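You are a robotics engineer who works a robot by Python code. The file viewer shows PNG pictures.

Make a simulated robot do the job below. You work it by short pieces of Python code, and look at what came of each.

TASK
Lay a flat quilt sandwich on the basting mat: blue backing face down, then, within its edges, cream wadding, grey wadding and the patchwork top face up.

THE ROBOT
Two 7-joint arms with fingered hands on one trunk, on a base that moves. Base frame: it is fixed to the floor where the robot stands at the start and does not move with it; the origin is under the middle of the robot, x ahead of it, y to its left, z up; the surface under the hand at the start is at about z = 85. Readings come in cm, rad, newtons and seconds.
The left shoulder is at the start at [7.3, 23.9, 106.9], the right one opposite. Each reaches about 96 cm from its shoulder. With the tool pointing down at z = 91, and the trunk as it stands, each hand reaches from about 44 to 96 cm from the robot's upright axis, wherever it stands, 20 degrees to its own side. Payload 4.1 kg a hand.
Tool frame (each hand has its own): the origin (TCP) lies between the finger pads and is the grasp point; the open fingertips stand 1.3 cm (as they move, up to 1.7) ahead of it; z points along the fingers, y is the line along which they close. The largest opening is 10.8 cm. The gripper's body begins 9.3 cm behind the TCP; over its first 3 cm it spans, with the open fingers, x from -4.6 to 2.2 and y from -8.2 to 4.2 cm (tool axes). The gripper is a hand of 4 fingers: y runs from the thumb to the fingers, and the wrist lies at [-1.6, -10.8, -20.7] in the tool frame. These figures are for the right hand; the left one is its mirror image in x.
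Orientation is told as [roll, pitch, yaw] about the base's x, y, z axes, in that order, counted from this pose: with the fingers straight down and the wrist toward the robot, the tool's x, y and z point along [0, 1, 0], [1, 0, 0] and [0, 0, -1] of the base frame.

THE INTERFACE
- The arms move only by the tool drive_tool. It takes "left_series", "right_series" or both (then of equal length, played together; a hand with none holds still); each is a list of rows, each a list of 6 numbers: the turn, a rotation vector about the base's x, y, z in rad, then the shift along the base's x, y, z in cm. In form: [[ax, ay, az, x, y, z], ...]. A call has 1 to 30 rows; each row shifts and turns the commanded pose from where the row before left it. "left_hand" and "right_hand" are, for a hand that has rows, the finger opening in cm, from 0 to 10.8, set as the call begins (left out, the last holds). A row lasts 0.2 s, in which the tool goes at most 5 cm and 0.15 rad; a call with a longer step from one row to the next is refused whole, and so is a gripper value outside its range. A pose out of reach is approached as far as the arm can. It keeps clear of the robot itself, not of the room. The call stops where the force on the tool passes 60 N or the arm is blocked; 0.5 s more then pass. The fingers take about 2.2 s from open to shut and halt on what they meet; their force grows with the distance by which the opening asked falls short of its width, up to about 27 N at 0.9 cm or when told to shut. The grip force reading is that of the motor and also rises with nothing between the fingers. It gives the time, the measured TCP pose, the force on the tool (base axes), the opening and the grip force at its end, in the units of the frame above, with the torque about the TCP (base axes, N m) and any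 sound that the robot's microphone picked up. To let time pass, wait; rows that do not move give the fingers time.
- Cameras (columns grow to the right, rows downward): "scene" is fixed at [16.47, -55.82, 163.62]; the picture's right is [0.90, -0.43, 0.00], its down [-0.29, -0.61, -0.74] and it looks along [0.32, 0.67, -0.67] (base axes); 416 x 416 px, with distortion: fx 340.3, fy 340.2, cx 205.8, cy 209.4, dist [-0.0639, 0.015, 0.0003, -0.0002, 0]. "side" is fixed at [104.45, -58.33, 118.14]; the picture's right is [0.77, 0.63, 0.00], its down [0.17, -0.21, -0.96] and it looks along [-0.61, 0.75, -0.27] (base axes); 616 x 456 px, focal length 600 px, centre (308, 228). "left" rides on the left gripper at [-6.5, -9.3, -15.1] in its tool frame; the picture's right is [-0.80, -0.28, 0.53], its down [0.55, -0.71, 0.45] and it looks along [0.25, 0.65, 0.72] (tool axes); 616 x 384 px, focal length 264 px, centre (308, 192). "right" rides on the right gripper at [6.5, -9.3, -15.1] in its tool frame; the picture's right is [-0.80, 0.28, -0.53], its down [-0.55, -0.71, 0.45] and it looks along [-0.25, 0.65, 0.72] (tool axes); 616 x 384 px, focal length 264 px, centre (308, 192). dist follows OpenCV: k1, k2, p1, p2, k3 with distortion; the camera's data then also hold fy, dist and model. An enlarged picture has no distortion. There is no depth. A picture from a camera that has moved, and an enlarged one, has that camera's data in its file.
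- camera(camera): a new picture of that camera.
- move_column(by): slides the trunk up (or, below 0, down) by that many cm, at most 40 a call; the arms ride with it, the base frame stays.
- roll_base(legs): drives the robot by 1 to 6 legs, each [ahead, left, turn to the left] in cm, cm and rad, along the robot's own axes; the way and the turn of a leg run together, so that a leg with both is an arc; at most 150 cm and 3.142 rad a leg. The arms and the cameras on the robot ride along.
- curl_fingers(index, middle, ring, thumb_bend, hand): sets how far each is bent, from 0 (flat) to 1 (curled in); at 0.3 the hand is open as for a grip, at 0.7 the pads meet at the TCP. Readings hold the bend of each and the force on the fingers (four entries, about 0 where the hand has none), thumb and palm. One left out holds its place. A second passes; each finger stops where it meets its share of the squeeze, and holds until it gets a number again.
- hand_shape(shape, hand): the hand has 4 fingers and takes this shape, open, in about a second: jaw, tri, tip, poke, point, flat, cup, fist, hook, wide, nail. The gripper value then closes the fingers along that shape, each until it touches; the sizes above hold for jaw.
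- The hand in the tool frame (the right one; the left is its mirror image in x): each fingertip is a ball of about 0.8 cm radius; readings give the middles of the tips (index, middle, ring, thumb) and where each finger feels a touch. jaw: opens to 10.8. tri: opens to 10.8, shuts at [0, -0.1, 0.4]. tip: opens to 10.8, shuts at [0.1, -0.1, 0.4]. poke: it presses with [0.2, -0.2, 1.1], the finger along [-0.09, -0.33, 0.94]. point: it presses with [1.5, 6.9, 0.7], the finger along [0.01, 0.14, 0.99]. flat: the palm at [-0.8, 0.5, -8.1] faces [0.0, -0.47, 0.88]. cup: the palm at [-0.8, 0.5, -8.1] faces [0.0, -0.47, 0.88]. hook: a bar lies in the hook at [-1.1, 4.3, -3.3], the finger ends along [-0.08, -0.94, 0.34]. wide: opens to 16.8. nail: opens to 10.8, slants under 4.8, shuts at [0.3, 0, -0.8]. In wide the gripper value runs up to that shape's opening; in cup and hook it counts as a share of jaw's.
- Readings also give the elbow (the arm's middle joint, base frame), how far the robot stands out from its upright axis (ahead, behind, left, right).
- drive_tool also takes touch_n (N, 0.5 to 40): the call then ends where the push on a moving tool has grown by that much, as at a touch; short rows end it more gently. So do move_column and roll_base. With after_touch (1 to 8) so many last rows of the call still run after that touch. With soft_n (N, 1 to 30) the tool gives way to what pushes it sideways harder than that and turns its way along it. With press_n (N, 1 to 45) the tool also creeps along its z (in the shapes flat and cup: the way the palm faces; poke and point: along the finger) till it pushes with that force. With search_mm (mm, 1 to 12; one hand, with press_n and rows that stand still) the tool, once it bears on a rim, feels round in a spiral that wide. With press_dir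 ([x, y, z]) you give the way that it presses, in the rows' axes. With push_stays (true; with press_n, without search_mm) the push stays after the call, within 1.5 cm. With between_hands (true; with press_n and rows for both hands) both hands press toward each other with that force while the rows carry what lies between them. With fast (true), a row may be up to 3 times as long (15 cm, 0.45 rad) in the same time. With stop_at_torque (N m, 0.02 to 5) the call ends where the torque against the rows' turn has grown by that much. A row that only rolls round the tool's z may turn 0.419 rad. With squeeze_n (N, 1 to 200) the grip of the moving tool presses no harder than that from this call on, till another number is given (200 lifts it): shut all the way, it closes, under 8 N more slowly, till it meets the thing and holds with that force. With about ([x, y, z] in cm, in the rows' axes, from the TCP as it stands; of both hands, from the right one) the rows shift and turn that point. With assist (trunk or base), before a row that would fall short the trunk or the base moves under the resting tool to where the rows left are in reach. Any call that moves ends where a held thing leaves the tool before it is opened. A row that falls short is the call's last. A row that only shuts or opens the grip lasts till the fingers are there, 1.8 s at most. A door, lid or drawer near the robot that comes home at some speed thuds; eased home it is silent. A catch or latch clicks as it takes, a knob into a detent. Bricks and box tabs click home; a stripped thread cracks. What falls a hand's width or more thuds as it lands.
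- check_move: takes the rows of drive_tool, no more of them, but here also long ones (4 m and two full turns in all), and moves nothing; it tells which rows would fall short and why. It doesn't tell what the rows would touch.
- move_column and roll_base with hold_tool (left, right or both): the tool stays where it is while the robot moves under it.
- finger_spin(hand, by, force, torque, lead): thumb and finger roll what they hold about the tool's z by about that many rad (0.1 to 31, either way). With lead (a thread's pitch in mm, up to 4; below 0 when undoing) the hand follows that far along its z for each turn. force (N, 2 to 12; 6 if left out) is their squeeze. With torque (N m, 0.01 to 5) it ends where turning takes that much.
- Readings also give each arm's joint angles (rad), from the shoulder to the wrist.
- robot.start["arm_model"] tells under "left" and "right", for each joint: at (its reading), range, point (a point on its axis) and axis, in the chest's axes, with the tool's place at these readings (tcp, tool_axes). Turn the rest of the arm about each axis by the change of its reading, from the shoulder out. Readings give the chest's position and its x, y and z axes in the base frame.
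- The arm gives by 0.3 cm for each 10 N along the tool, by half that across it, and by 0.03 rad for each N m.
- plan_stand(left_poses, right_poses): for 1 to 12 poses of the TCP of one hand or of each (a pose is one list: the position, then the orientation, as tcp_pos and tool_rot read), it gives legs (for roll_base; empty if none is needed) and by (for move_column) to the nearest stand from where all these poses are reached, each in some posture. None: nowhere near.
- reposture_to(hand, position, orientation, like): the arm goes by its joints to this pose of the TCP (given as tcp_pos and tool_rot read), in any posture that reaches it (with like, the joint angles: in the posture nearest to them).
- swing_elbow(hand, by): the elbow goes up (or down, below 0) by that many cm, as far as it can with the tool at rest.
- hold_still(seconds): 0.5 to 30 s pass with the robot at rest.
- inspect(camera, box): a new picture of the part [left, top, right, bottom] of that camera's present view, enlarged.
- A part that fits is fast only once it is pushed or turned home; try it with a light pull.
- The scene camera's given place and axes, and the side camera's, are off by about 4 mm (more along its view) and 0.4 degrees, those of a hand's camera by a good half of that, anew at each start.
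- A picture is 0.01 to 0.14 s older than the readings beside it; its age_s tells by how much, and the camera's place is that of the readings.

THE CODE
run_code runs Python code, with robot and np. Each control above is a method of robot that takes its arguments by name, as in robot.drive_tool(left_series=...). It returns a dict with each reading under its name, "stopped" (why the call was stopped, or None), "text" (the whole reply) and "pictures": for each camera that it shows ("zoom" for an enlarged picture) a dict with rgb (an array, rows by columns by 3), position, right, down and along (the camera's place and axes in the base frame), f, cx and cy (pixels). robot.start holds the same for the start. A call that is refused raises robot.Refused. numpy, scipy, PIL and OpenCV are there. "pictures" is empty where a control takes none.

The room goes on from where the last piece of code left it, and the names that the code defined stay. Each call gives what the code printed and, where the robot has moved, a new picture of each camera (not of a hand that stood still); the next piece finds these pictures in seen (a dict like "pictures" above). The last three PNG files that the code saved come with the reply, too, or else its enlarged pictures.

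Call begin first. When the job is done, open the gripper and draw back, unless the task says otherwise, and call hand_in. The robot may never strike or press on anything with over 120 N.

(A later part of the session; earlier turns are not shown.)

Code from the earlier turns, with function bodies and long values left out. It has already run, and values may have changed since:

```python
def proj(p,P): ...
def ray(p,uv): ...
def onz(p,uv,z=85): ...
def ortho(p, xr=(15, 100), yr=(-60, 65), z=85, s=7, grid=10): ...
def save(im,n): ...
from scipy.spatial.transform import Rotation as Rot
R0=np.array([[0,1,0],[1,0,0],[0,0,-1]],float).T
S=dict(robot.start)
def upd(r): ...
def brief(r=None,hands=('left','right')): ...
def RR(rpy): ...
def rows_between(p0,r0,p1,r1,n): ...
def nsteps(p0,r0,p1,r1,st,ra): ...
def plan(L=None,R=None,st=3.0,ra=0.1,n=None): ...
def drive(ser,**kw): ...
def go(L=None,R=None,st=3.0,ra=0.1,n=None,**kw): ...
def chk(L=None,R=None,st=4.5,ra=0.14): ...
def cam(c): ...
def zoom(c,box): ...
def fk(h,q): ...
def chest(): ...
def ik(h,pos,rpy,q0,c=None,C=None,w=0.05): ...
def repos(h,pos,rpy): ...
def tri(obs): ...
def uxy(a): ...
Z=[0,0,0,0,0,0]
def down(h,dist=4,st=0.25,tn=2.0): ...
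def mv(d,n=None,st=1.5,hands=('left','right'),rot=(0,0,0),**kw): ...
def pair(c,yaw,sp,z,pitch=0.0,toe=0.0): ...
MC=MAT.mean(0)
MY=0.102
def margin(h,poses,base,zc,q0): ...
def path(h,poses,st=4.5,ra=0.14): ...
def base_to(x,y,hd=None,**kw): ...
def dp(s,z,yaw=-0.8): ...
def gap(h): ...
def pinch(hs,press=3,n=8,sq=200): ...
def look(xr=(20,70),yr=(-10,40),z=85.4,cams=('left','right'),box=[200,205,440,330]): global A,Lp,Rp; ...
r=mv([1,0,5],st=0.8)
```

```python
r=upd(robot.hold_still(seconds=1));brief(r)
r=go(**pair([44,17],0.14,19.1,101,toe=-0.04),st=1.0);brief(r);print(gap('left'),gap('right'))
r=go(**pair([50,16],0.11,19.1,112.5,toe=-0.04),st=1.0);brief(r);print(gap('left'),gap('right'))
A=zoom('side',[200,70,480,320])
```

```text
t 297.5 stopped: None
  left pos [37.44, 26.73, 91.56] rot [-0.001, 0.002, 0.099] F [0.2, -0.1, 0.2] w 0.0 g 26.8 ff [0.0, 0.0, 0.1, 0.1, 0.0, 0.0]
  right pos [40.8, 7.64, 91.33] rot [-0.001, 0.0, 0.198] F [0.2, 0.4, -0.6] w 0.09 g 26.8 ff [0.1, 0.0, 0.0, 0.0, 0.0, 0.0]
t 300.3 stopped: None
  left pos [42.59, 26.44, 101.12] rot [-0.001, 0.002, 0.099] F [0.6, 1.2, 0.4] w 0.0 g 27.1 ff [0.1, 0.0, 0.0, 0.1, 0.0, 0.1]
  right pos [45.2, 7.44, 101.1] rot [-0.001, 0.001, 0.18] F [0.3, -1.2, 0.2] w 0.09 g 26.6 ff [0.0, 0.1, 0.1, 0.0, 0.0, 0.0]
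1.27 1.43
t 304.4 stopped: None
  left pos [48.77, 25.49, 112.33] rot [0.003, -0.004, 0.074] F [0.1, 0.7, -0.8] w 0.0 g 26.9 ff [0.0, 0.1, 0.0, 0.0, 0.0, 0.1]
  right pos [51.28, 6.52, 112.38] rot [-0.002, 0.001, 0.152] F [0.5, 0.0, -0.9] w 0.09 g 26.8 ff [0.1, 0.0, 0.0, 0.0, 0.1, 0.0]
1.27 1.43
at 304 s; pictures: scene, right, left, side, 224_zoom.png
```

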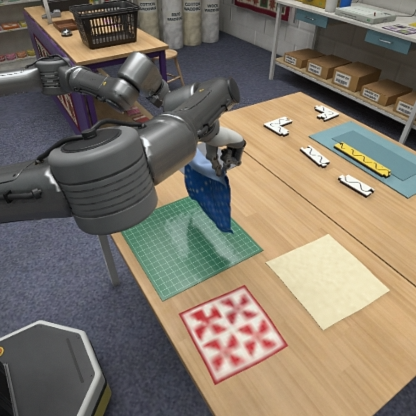

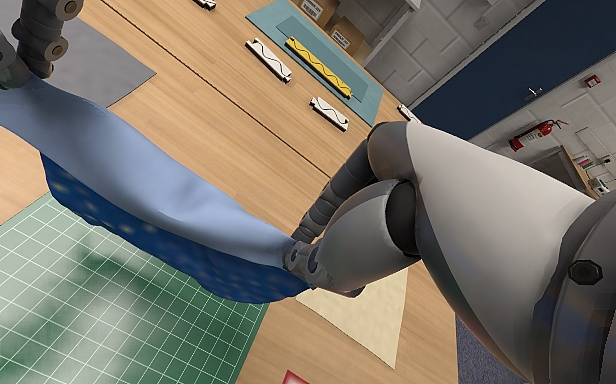

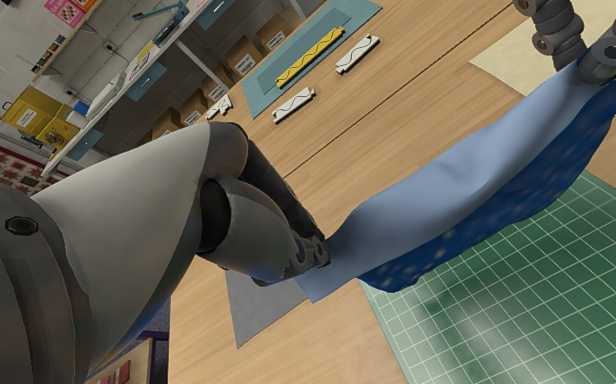

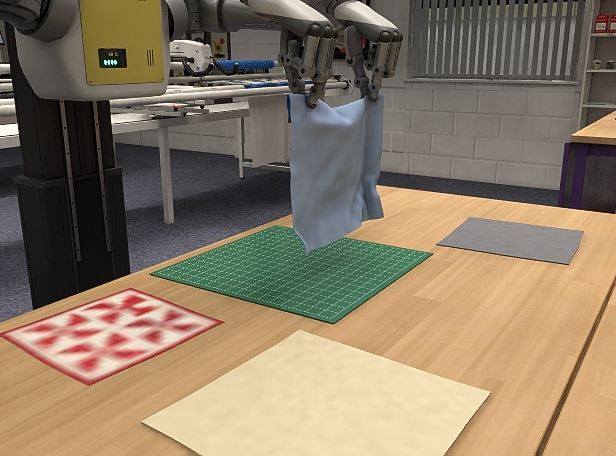

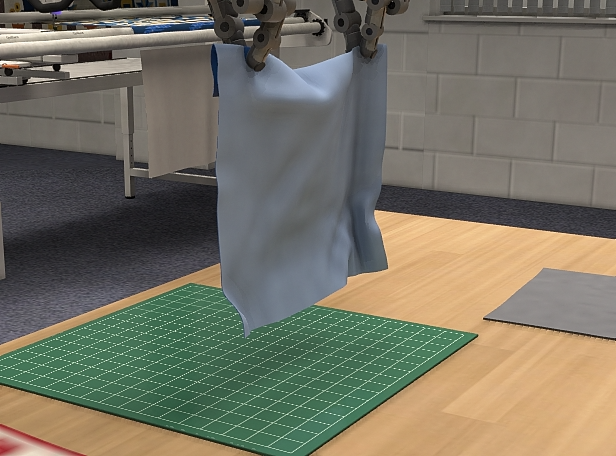

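```python
def ppath(wps,st=1.0,ra=0.06):
    ser={}
    cur={h:(S[h+'_tcp_pos'],S[h+'_tool_rot']) for h in('left','right')}
    ser={'left_series':[],'right_series':[]}
    for w in wps:
        T={'left':w['L'],'right':w['R']}
        n=max(nsteps(*cur[h],*T[h],st,ra) for h in T)
        for h in T:
            ser[h+'_series']+=rows_between(*cur[h],*T[h],n);cur[h]=T[h]
    return ser
mux,muy=uxy(MY)
def W(a,z,b=0,sp=19.4,yaw=MY,toe=-0.04,pitch=0,c=None): 
    c=MC if c is None else c
    ux,uy=uxy(yaw)
    return pair(c+a*ux+b*uy,yaw,sp,z,toe=toe,pitch=pitch)
wps=[W(15.5,112),W(14.5,109.3),W(10.5,107),W(-8.5,88.5),W(-9.8,87.6)]
print(robot.check_move(**ppath(wps,st=4.5))['text'])
r=drive(ppath(wps[:1],st=1.0));upd(robot.hold_still(seconds=1))
r=drive(ppath(wps[1:3]+[W(4.5,101)],st=0.8));brief(r);print(gap('left'),gap('right'))
look(box=[200,130,460,330])
```

```text
every row is in reach
left fingertips at the last pose, as now bent (base frame): [[33.2, 22.1, 87.2], [32.2, 23.2, 94.0], [32.0, 25.0, 94.8], [31.9, 22.1, 87.4]]
right fingertips at the last pose, as now bent (base frame): [[34.7, 3.2, 87.4], [34.2, 2.0, 94.0], [34.2, 0.2, 94.8], [33.3, 3.0, 87.4]]
t 315.7 stopped: None
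  left pos [46.55, 23.58, 101.07] rot [0.001, 0.004, 0.054] F [0.1, 0.2, -0.6] w 0.0 g 27.3 ff [0.0, 0.0, 0.0, 0.1, 0.0, 0.1]
  right pos [48.68, 4.43, 100.86] rot [-0.001, 0.007, 0.144] F [0.7, -0.8, -0.1] w 0.09 g 27.0 ff [0.1, 0.1, 0.1, 0.0, 0.0, 0.0]
1.27 1.43
at 316 s; pictures: scene, right, left, side, o.png, a.png
```

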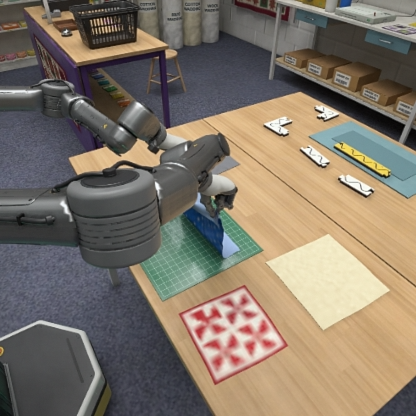

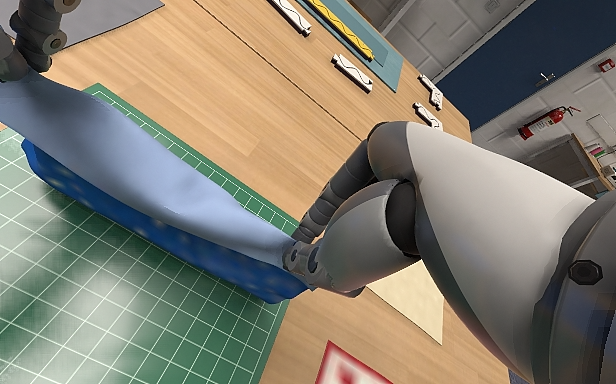

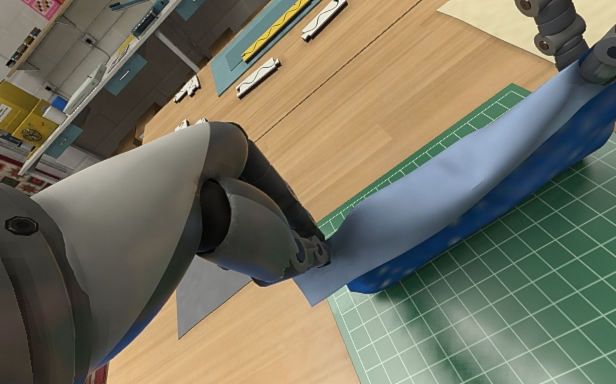

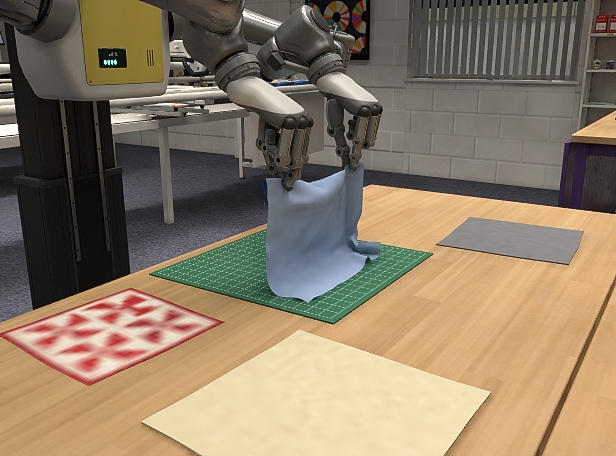

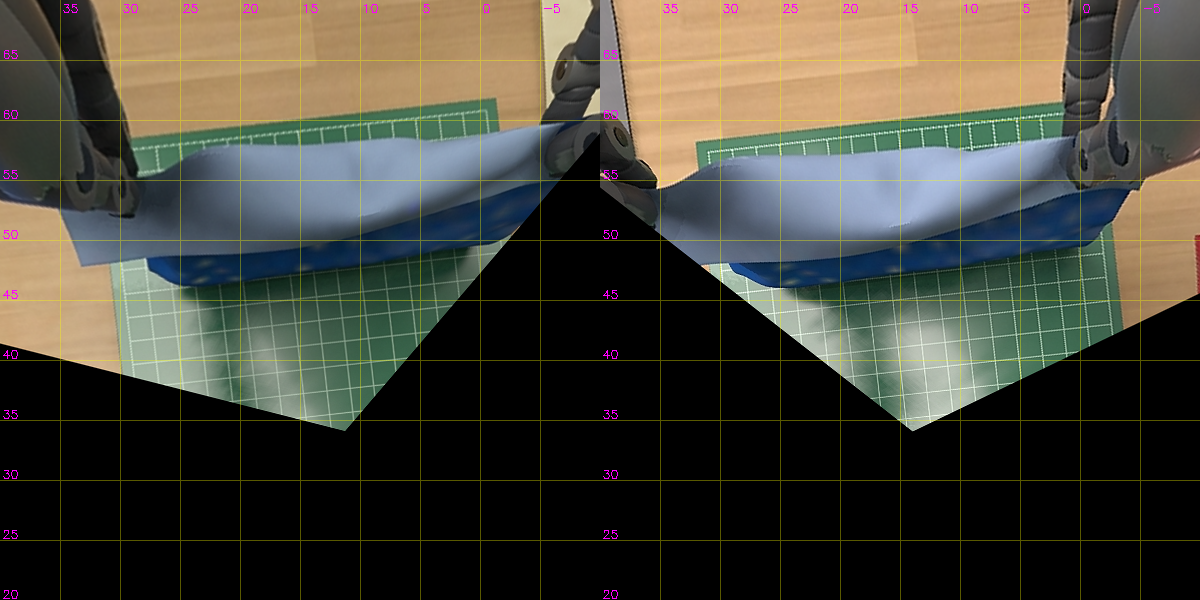

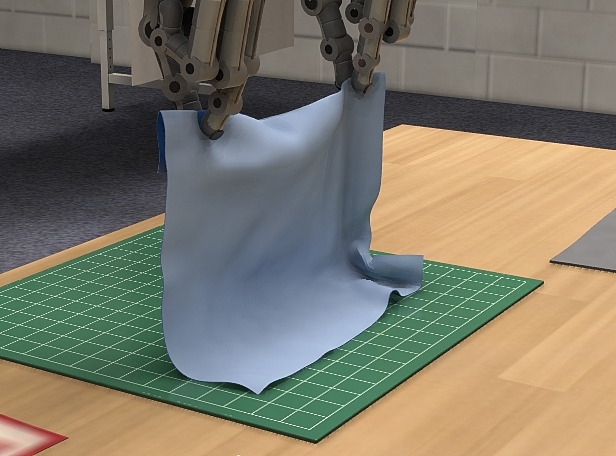

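```python
r=drive(ppath([W(-8.5,88.5,b=0.4),W(-9.8,87.8,b=0.5)],st=0.8));brief(r);print(gap('left'),gap('right'))
look(box=[180,170,440,330])
```

```text
t 324.3 stopped: None
  left pos [32.18, 22.55, 87.7] rot [0.002, 0.003, 0.061] F [-0.9, -0.1, 0.7] w 0.0 g 26.8 ff [0.1, 0.0, 0.0, 0.0, 0.0, 0.0]
  right pos [34.09, 3.48, 87.76] rot [-0.006, -0.002, 0.144] F [0.5, 0.7, 0.4] w 0.09 g 26.9 ff [0.1, 0.0, 0.0, 0.0, 0.1, 0.0]
1.27 1.43
at 325 s; pictures: scene, right, left, side, o.png, a.png
```

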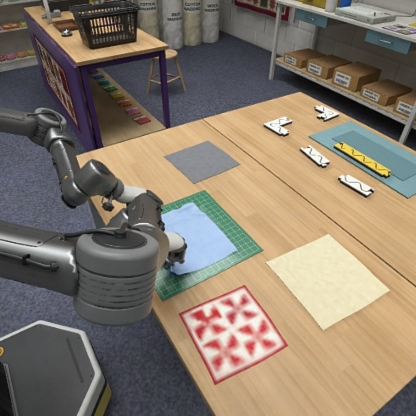

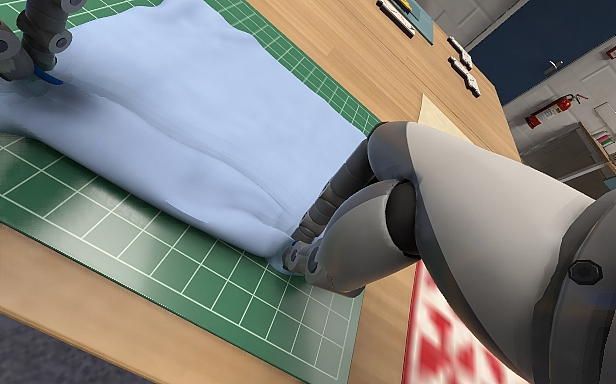

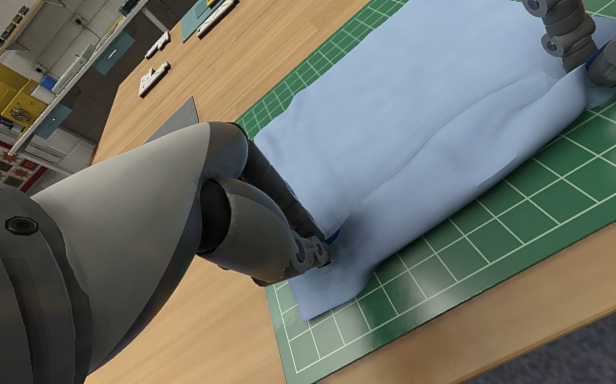

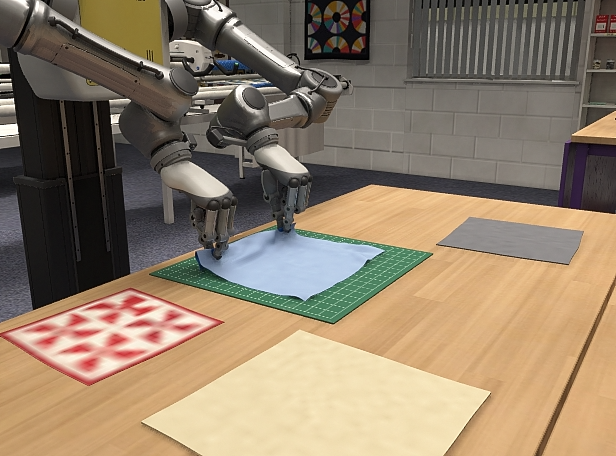

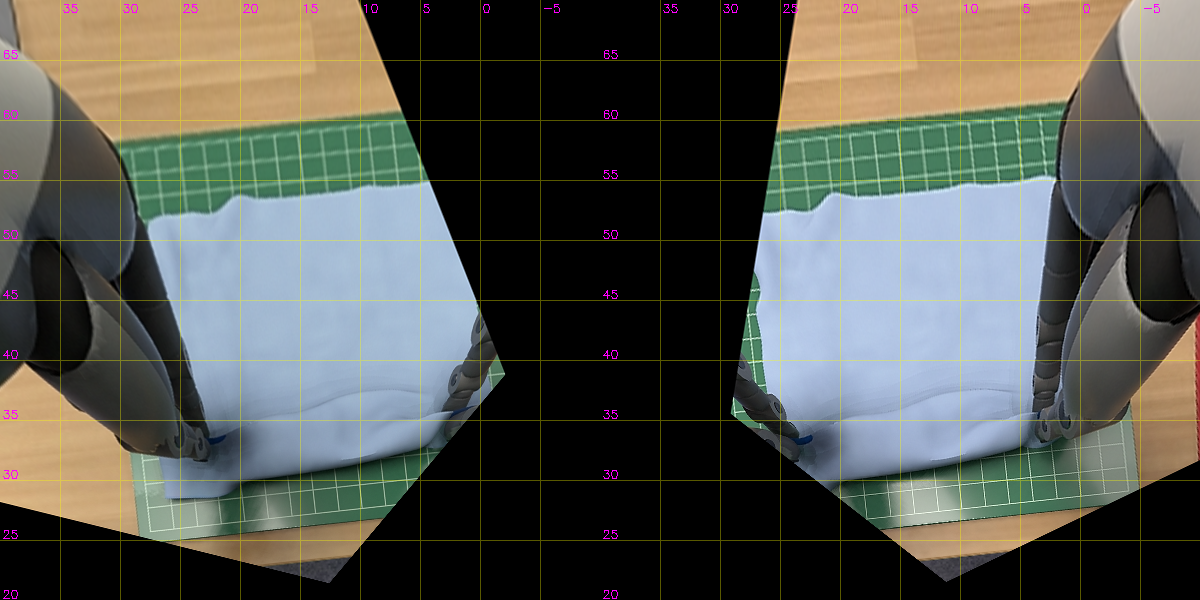

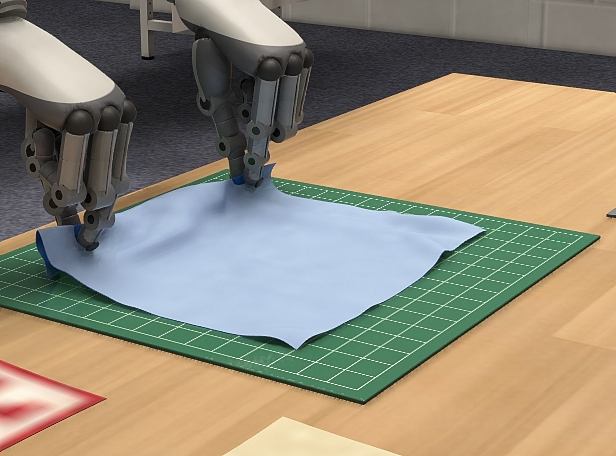

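```python
wps=[W(-7.5,91,b=0.5,pitch=0.3),W(-7.5,91,b=0.5,pitch=0.6)]
print(robot.check_move(**ppath(wps+[W(-9,87,b=0.5,pitch=0.6)],st=4.5))['text'])
r=drive(ppath(wps,st=0.8));brief(r);print(gap('left'),gap('right'))
A=zoom('side',[170,190,350,310]);B=zoom('scene',[105,180,235,310])
```

```text
every row is in reach
left fingertips at the last pose, as now bent (base frame): [[33.4, 22.7, 86.3], [36.4, 24.0, 92.5], [36.6, 25.8, 93.2], [32.4, 22.7, 87.2]]
right fingertips at the last pose, as now bent (base frame): [[35.3, 3.7, 86.6], [38.6, 3.0, 92.4], [39.1, 1.3, 93.2], [34.2, 3.4, 87.3]]
t 329.2 stopped: None
  left pos [34.67, 23.02, 91.13] rot [-0.004, 0.599, 0.059] F [0.2, -0.7, 1.2] w 0.0 g 27.4 ff [0.0, 0.0, 0.0, 0.0, 0.1, 0.0]
  right pos [36.59, 3.48, 91.18] rot [0.002, 0.597, 0.145] F [-0.4, 1.1, -0.7] w 0.08 g 26.8 ff [0.0, 0.0, 0.0, 0.0, 0.0, 0.0]
1.29 1.43
at 329 s; pictures: scene, right, left, side, 241_zoom.png, 242_zoom.png
```

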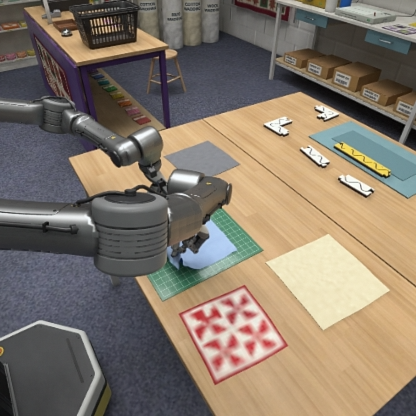

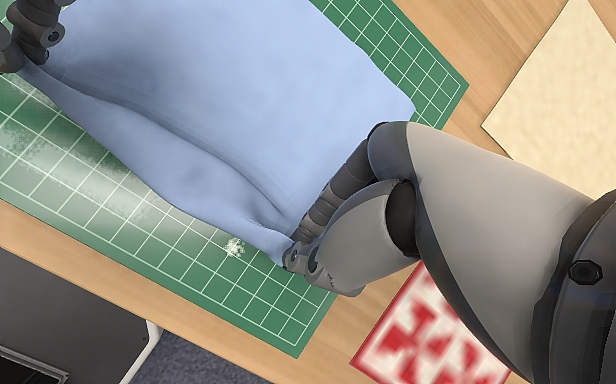

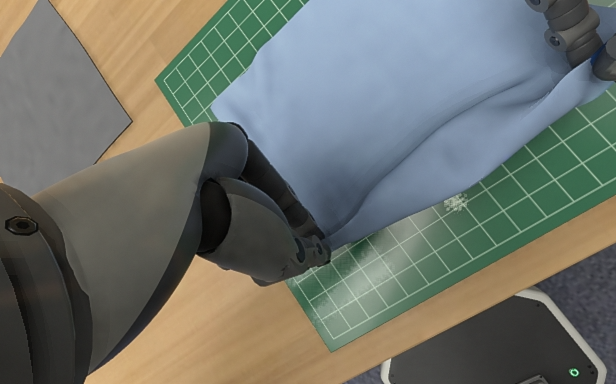

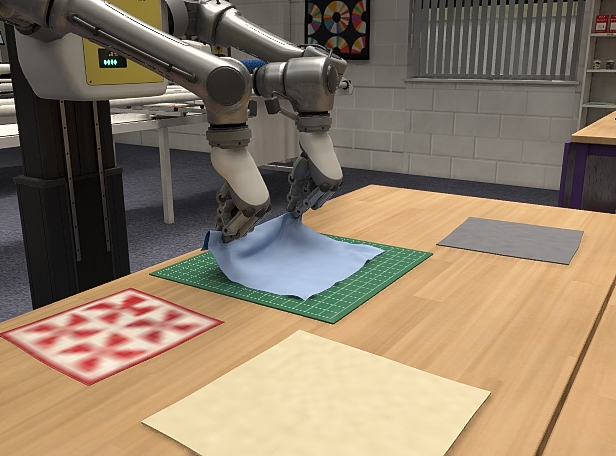

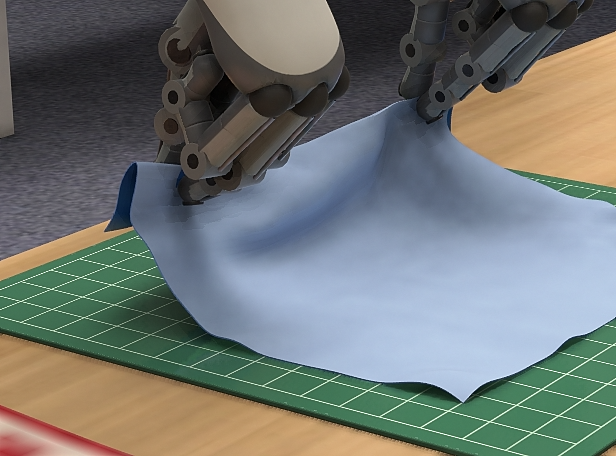

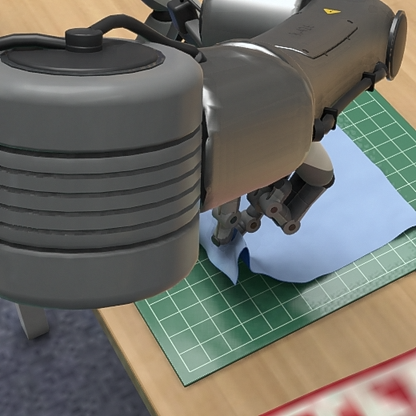

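```python
r=drive(ppath([W(-7.0,88.3,b=0.5,pitch=0.6),W(-8.3,87.3,b=0.5,pitch=0.3),W(-8.8,87.0,b=0.5,pitch=0.05)],st=0.5));brief(r);print(gap('left'),gap('right'))
a1=cam('right')
row=[0,0,0,*(-0.3*mux),0]
r=upd(robot.drive_tool(left_series=[row]*7,right_series=[row]*7,left_hand=4.5,right_hand=4.5));brief(r)
r=mv([0,0,5],st=1)
r=go(L=([30,34,104],[0,0,0.1]),R=([33,-5,104],[0,0,0.1]),st=2.5,ra=0.08);brief(r)
look(box=[180,200,440,330]);save(a1['rgb'],'b.png')
```

```text
t 334.1 stopped: None
  left pos [33.27, 22.71, 87.03] rot [0.003, 0.045, 0.065] F [0.6, -0.7, 0.5] w 0.0 g 26.5 ff [0.0, 0.1, 0.1, 0.0, 0.0, 0.1]
  right pos [35.23, 3.58, 86.93] rot [0.003, 0.052, 0.145] F [0.0, -0.9, 0.1] w 0.07 g 26.8 ff [0.0, 0.0, 0.1, 0.0, 0.0, 0.1]
1.36 1.43
t 336.3 stopped: None
  left pos [31.06, 22.65, 86.93] rot [0.002, 0.047, 0.066] F [0.0, -0.1, 0.7] w 4.51 g 0.1 ff [0.0, 0.0, 0.0, 0.0, 0.1, 0.0]
  right pos [33.17, 3.31, 86.9] rot [0.003, 0.052, 0.145] F [0.6, 0.5, 0.7] w 4.66 g 0.2 ff [0.0, 0.0, 0.1, 0.0, 0.0, 0.0]
t 339.6 stopped: None
  left pos [30.04, 34.11, 103.68] rot [0.0, 0.007, 0.103] F [0.4, -0.1, -0.4] w 4.53 g 0.1 ff [0.0, 0.0, 0.0, 0.0, 0.0, 0.0]
  right pos [33.13, -5.01, 103.94] rot [-0.001, 0.001, 0.1] F [-0.7, 0.4, 0.1] w 4.66 g 0.1 ff [0.0, 0.0, 0.0, 0.0, 0.1, 0.0]
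at 340 s; pictures: scene, right, left, side, o.png, a.png, b.png
```

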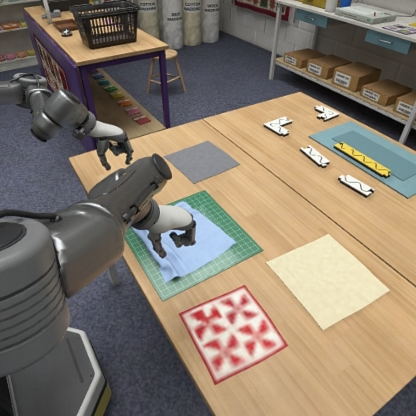

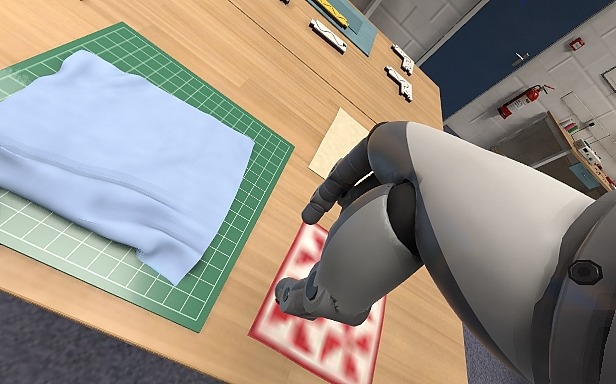

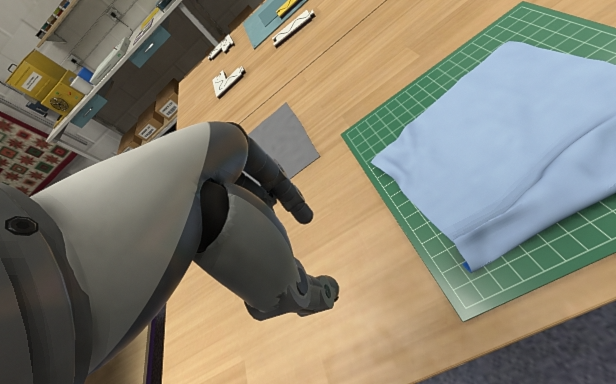

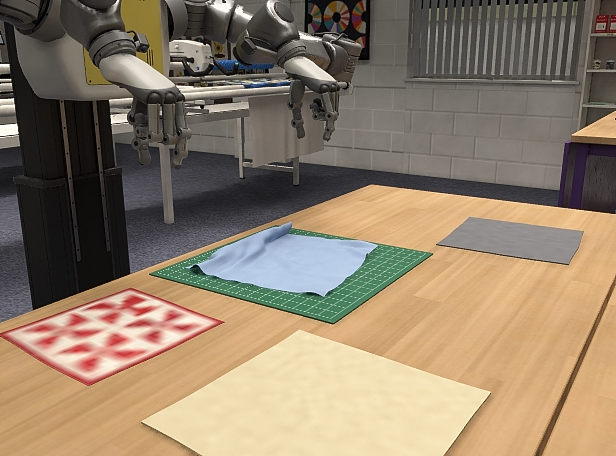

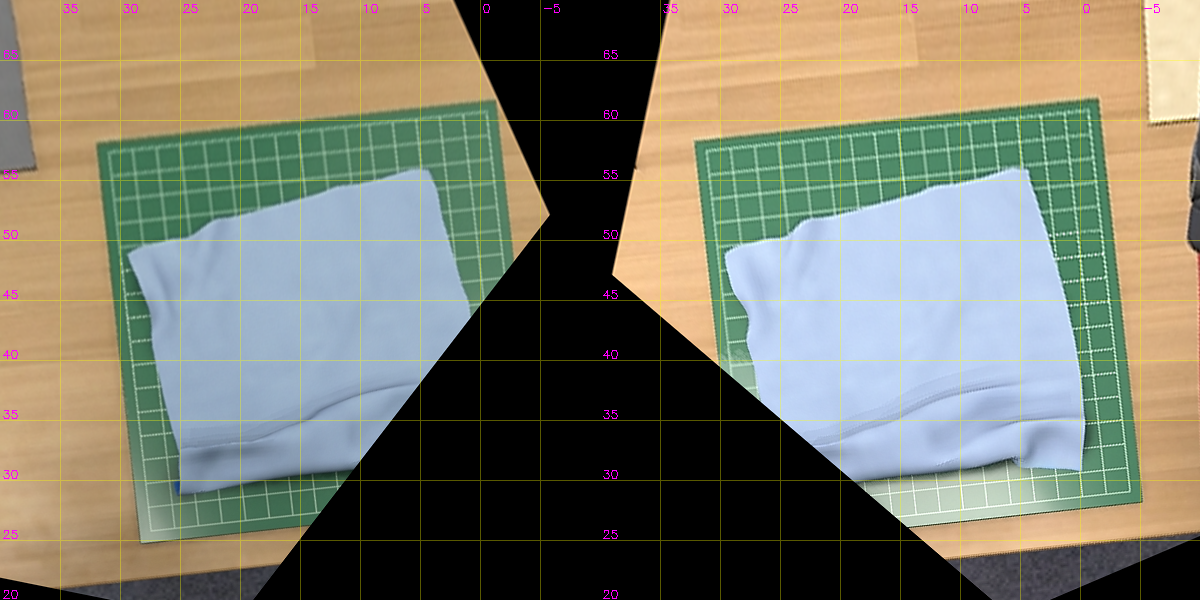

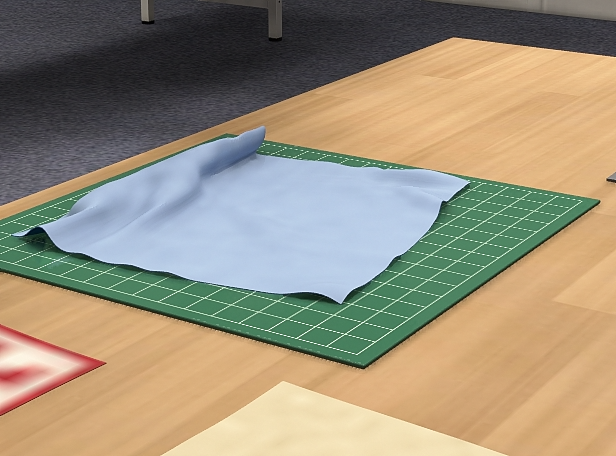

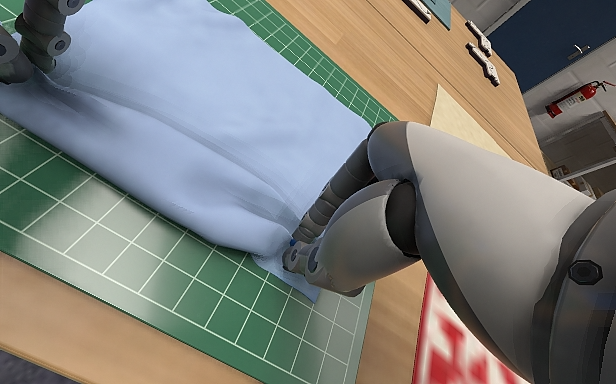

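```python
r=go(L=([47.0,25.3,89.5],[0,0,0.1]),R=([52.5,6.5,89.5],[0,0,0.2]),st=2,left_hand=1.0,right_hand=1.0);brief(r)
down('right',4,tn=1.5);down('left',4,tn=1.5)
n=14
r=upd(robot.drive_tool(left_series=[Z]*2+[[0,0,-0.15/n,6.5/n,-0.5/n,0]]*n,right_series=[Z]*2+[[0,0,-0.15/n,3.2/n,-2.6/n,0]]*n,press_n=2));brief(r)
A=zoom('side',[180,200,440,330]);B=zoom('scene',[105,160,275,330])
```

```text
t 342.9 stopped: None
  left pos [47.18, 25.18, 89.48] rot [0.004, -0.005, 0.104] F [0.3, 0.3, 0.2] w 0.86 g 0.0 ff [0.0, 0.0, 0.0, 0.1, 0.1, 0.0]
  right pos [52.4, 6.4, 89.64] rot [-0.002, 0.001, 0.195] F [0.3, -0.2, 0.0] w 1.2 g 0.0 ff [0.1, 0.1, 0.0, 0.1, 0.0, 0.0]
t 346.1 stopped: stopped in row 13 (right hand): the force on the tool changed by as much as was asked; the commanded pose now lies on the row's line, as far along as the tool got
  right pos [52.45, 6.4, 86.49] rot [-0.004, -0.002, 0.193] F [-0.2, 0.0, -0.2] w 1.0 g 6.2 ff [0.0, 0.0, 0.0, 0.0, 0.0, 0.0]
t 349.2 stopped: stopped in row 13 (left hand): the force on the tool changed by as much as was asked; the commanded pose now lies on the row's line, as far along as the tool got
  left pos [47.11, 25.22, 86.72] rot [0.002, -0.007, 0.106] F [-1.3, 0.2, 0.0] w 0.86 g 0.0 ff [0.1, 0.0, 0.0, 0.0, 0.0, 0.0]
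t 352.9 stopped: None
  left pos [53.51, 24.7, 86.66] rot [0.005, -0.003, -0.047] F [-0.8, 0.3, 5.0] w 1.1 g 0.0 ff [0.0, 0.1, 0.0, 0.0, 1.9, 0.0]
  right pos [55.57, 3.71, 86.56] rot [-0.001, 0.0, 0.049] F [-0.1, 0.9, 3.1] w 1.21 g 0.0 ff [0.1, 0.1, 0.0, 0.1, 0.0, 0.1]
at 353 s; pictures: scene, right, left, side, 257_zoom.png, 258_zoom.png
```

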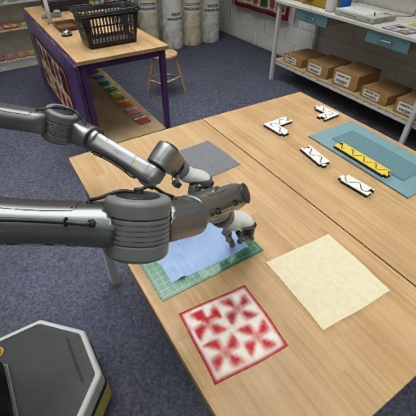

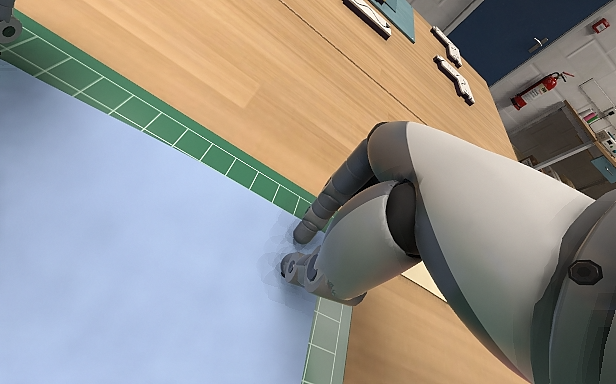

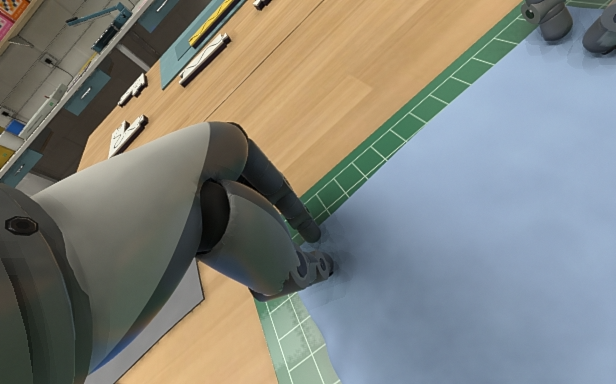

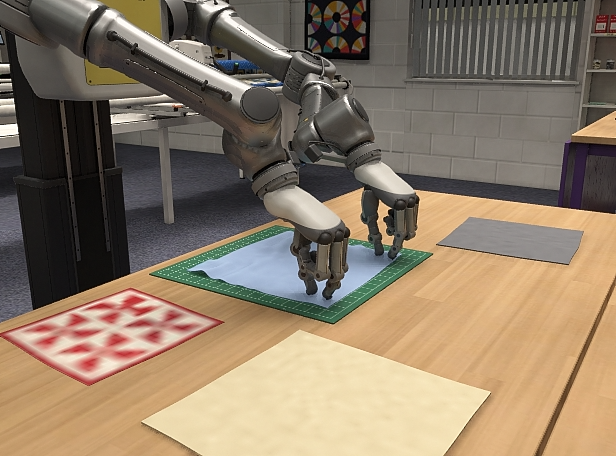

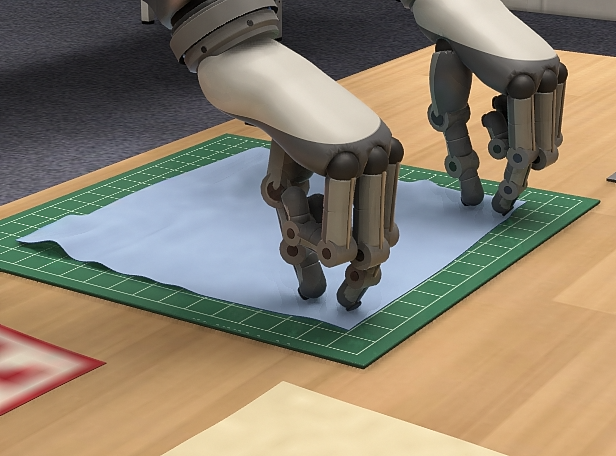

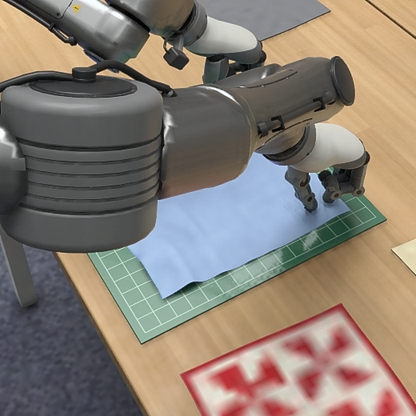

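```python
r=mv([0,0,4],st=1)
r=go(L=([30,34,104],[0,0,0.1]),R=([33,-5,104],[0,0,0.1]),st=2.5,ra=0.08);brief(r)
look(box=[140,210,440,330])
```

```text
t 357.6 stopped: None
  left pos [30.07, 33.88, 104.13] rot [-0.002, 0.001, 0.099] F [0.1, 0.5, -0.3] w 0.89 g 0.0 ff [0.0, 0.0, 0.0, 0.1, 0.1, 0.0]
  right pos [32.97, -5.1, 104.1] rot [-0.007, -0.003, 0.092] F [-0.1, -0.4, -0.1] w 0.65 g 0.0 ff [0.0, 0.0, 0.0, 0.0, 0.0, 0.0]
at 358 s; pictures: scene, right, left, side, o.png, a.png
```

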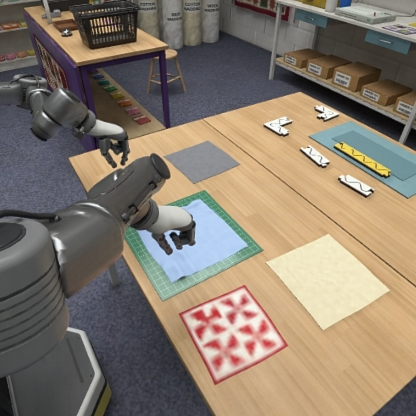

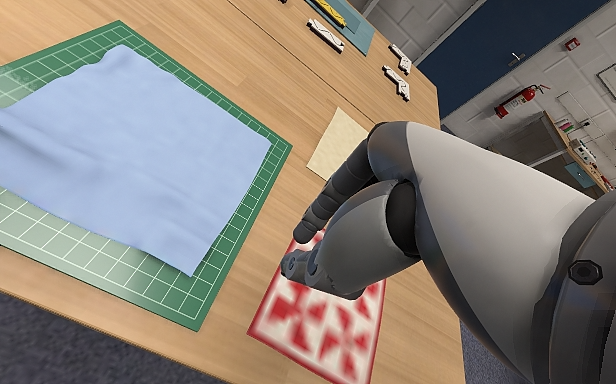

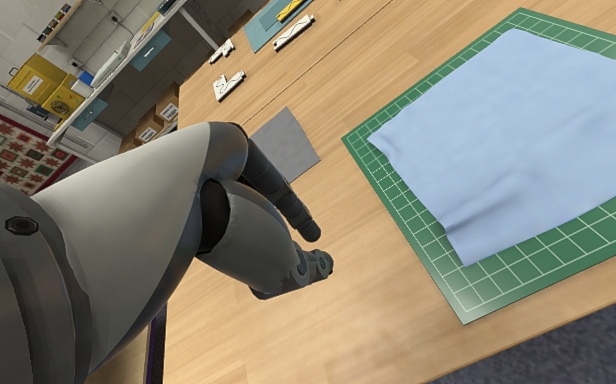

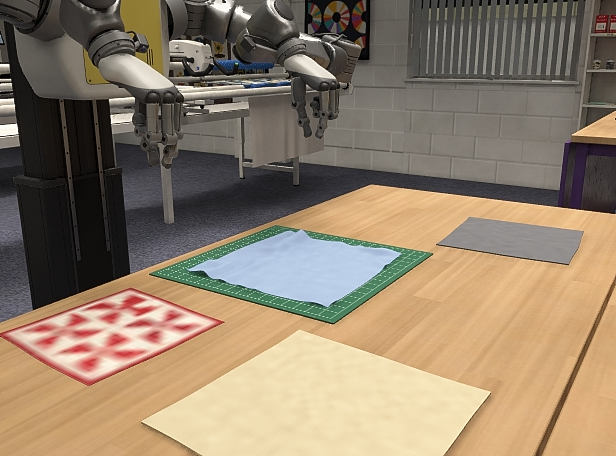

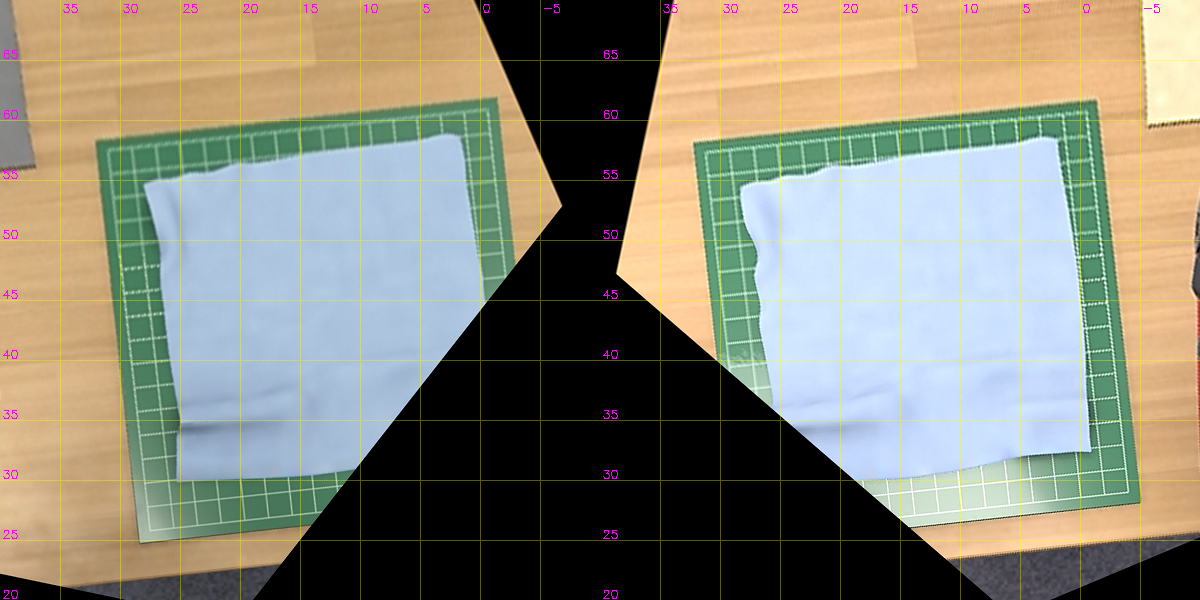

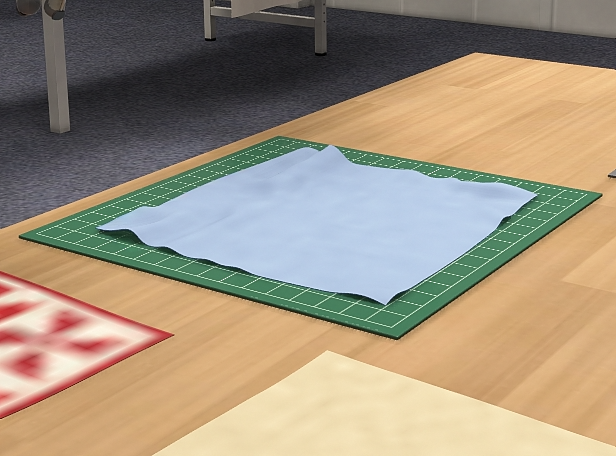

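```python
r=go(L=([36.3,23.6,89.5],[0,0,0.1]),st=2,left_hand=1.0);brief(r,('left',))
down('left',4,tn=1.5)
r=upd(robot.drive_tool(left_series=[Z]*3,press_n=3))
row=[0,0,0,*(-0.42*mux),0]
r=upd(robot.drive_tool(left_series=[row]*7+[Z]*3,left_hand=6.5,press_n=3));brief(r,('left',))
a1=zoom('side',[250,190,370,270])
r=mv([0,0,4],st=1,hands=('left',))
r=go(L=([30,34,104],[0,0,0.1]),st=2.5,ra=0.08)
look(box=[140,210,440,330]);save(a1['rgb'],'b.png')
```

```text
t 360.1 stopped: None
  left pos [36.13, 23.85, 89.51] rot [-0.001, 0.002, 0.099] F [-0.2, 0.5, -0.8] w 0.89 g 0.1 ff [0.1, 0.1, 0.0, 0.0, 0.1, 0.0]
t 363.1 stopped: stopped in row 12 (left hand): the force on the tool changed by as much as was asked; the commanded pose now lies on the row's line, as far along as the tool got
  left pos [36.37, 23.76, 86.79] rot [-0.003, 0.0, 0.099] F [0.5, 0.3, -0.1] w 0.89 g 0.1 ff [0.0, 0.1, 0.1, 0.1, 0.0, 0.0]
t 366.6 stopped: None
  left pos [33.22, 23.41, 86.59] rot [-0.001, -0.003, 0.099] F [-1.5, -0.8, 3.8] w 7.26 g 0.0 ff [0.0, 0.0, 0.0, 0.1, 0.0, 0.0]
at 370 s; pictures: scene, left, side, o.png, a.png, b.png
```

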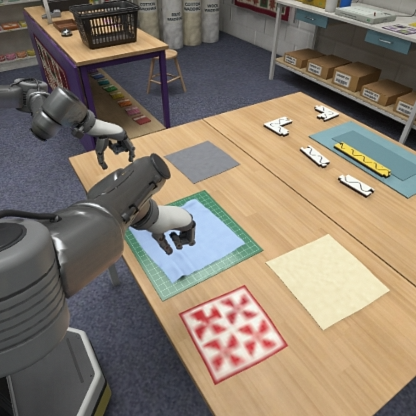

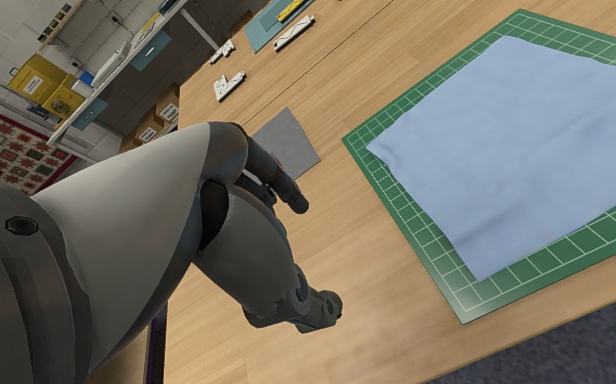

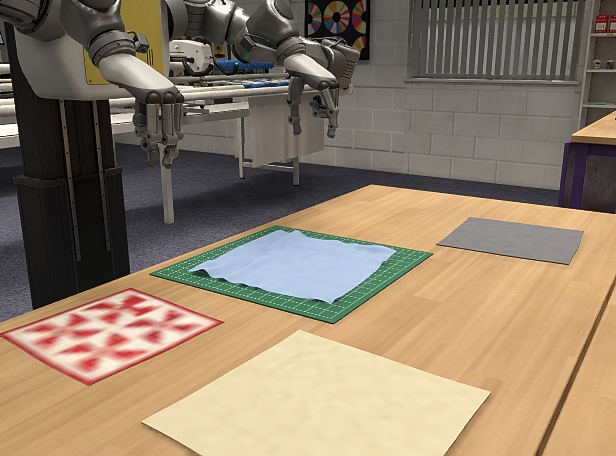

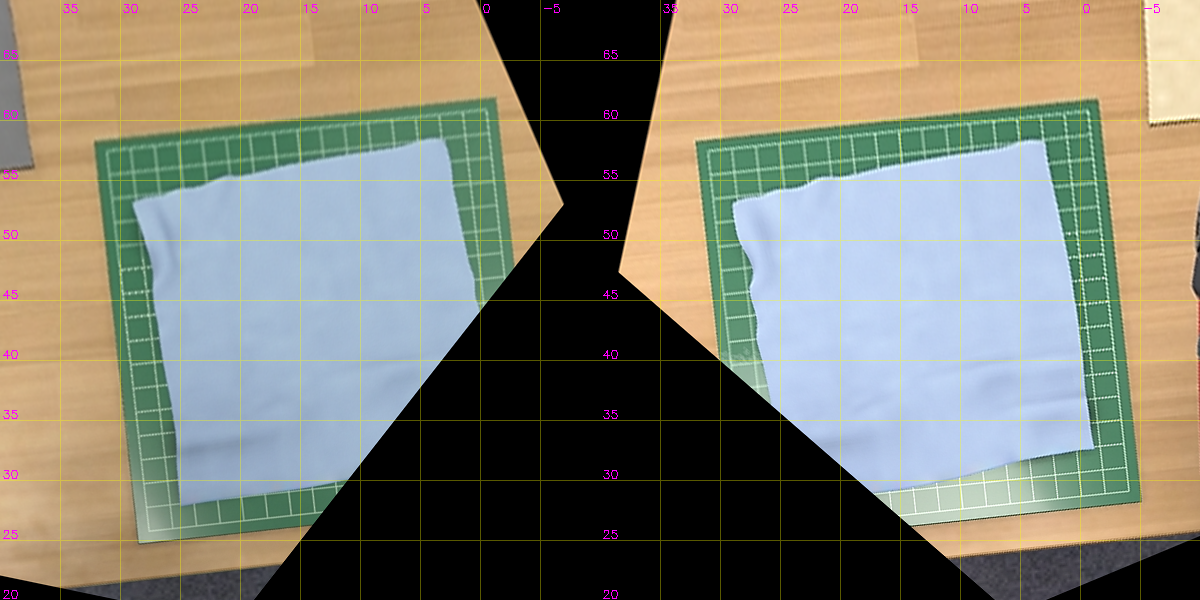

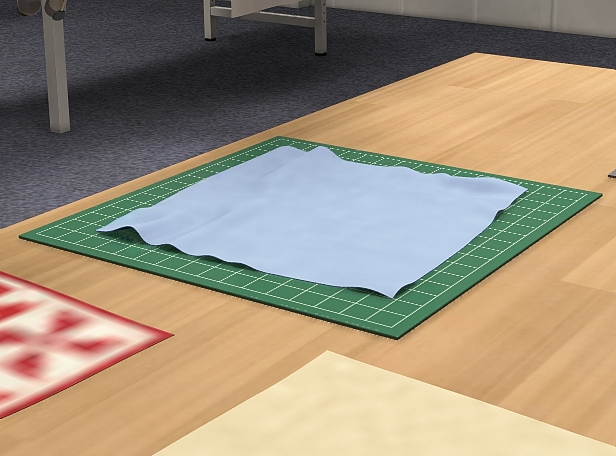

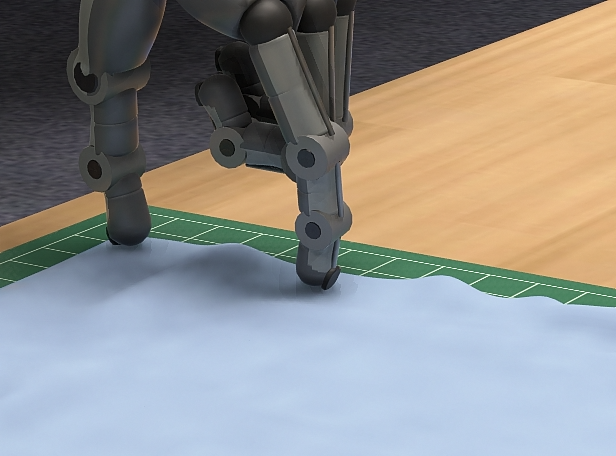

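```python
r=upd(robot.hand_shape(shape='flat',hand='right'));print(r['right_fingertips'])
def flat_pose(pt,yaw,pitch=-0.49,tp=(-0.8,7,-4.2),h='right'):
    o=(Rot.from_euler('z',yaw)*Rot.from_euler('y',pitch)).as_euler('xyz')
    tp=np.array(tp,float)
    if h=='left': tp[0]*=-1
    return list(np.array(pt)-RR(o).as_matrix()@R0@tp),list(o)
p,o=flat_pose([36,2,93],0.15);print(p,o)
for t in S['right_fingertips']: print(np.array(p)+RR(o).as_matrix()@R0@np.array(t))
chk(R=(p,o))
```

```text
[[1.16, 9.91, -1.98], [-1.21, 11.05, -1.64], [-3.52, 9.93, -1.96], [1.28, 4.99, -2.55]]
[np.float64(31.72790633243362), np.float64(2.163421346125825), np.float64(85.99982077663938)] [np.float64(0.0), np.float64(-0.49), np.float64(0.15)]
[39.28  4.48 92.41]
[40.79  2.31 92.65]
[40.01 -0.15 92.4 ]
[34.7   3.91 90.6 ]
right hand would fall short: row 5 (row 5: joint 5, 7 at its end (1 is at the shoulder); short by 3.0 cm and 0.07 rad; another posture of the arm reaches the last pose; with assist the robot looks for a place from which the rows are in reach)
right fingertips at the last pose, as now bent (base frame): [[39.2, 4.4, 92.4], [40.8, 2.3, 92.6], [40.0, -0.1, 92.6], [34.7, 3.9, 90.6]]
at 371 s; pictures: scene, right, side
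```

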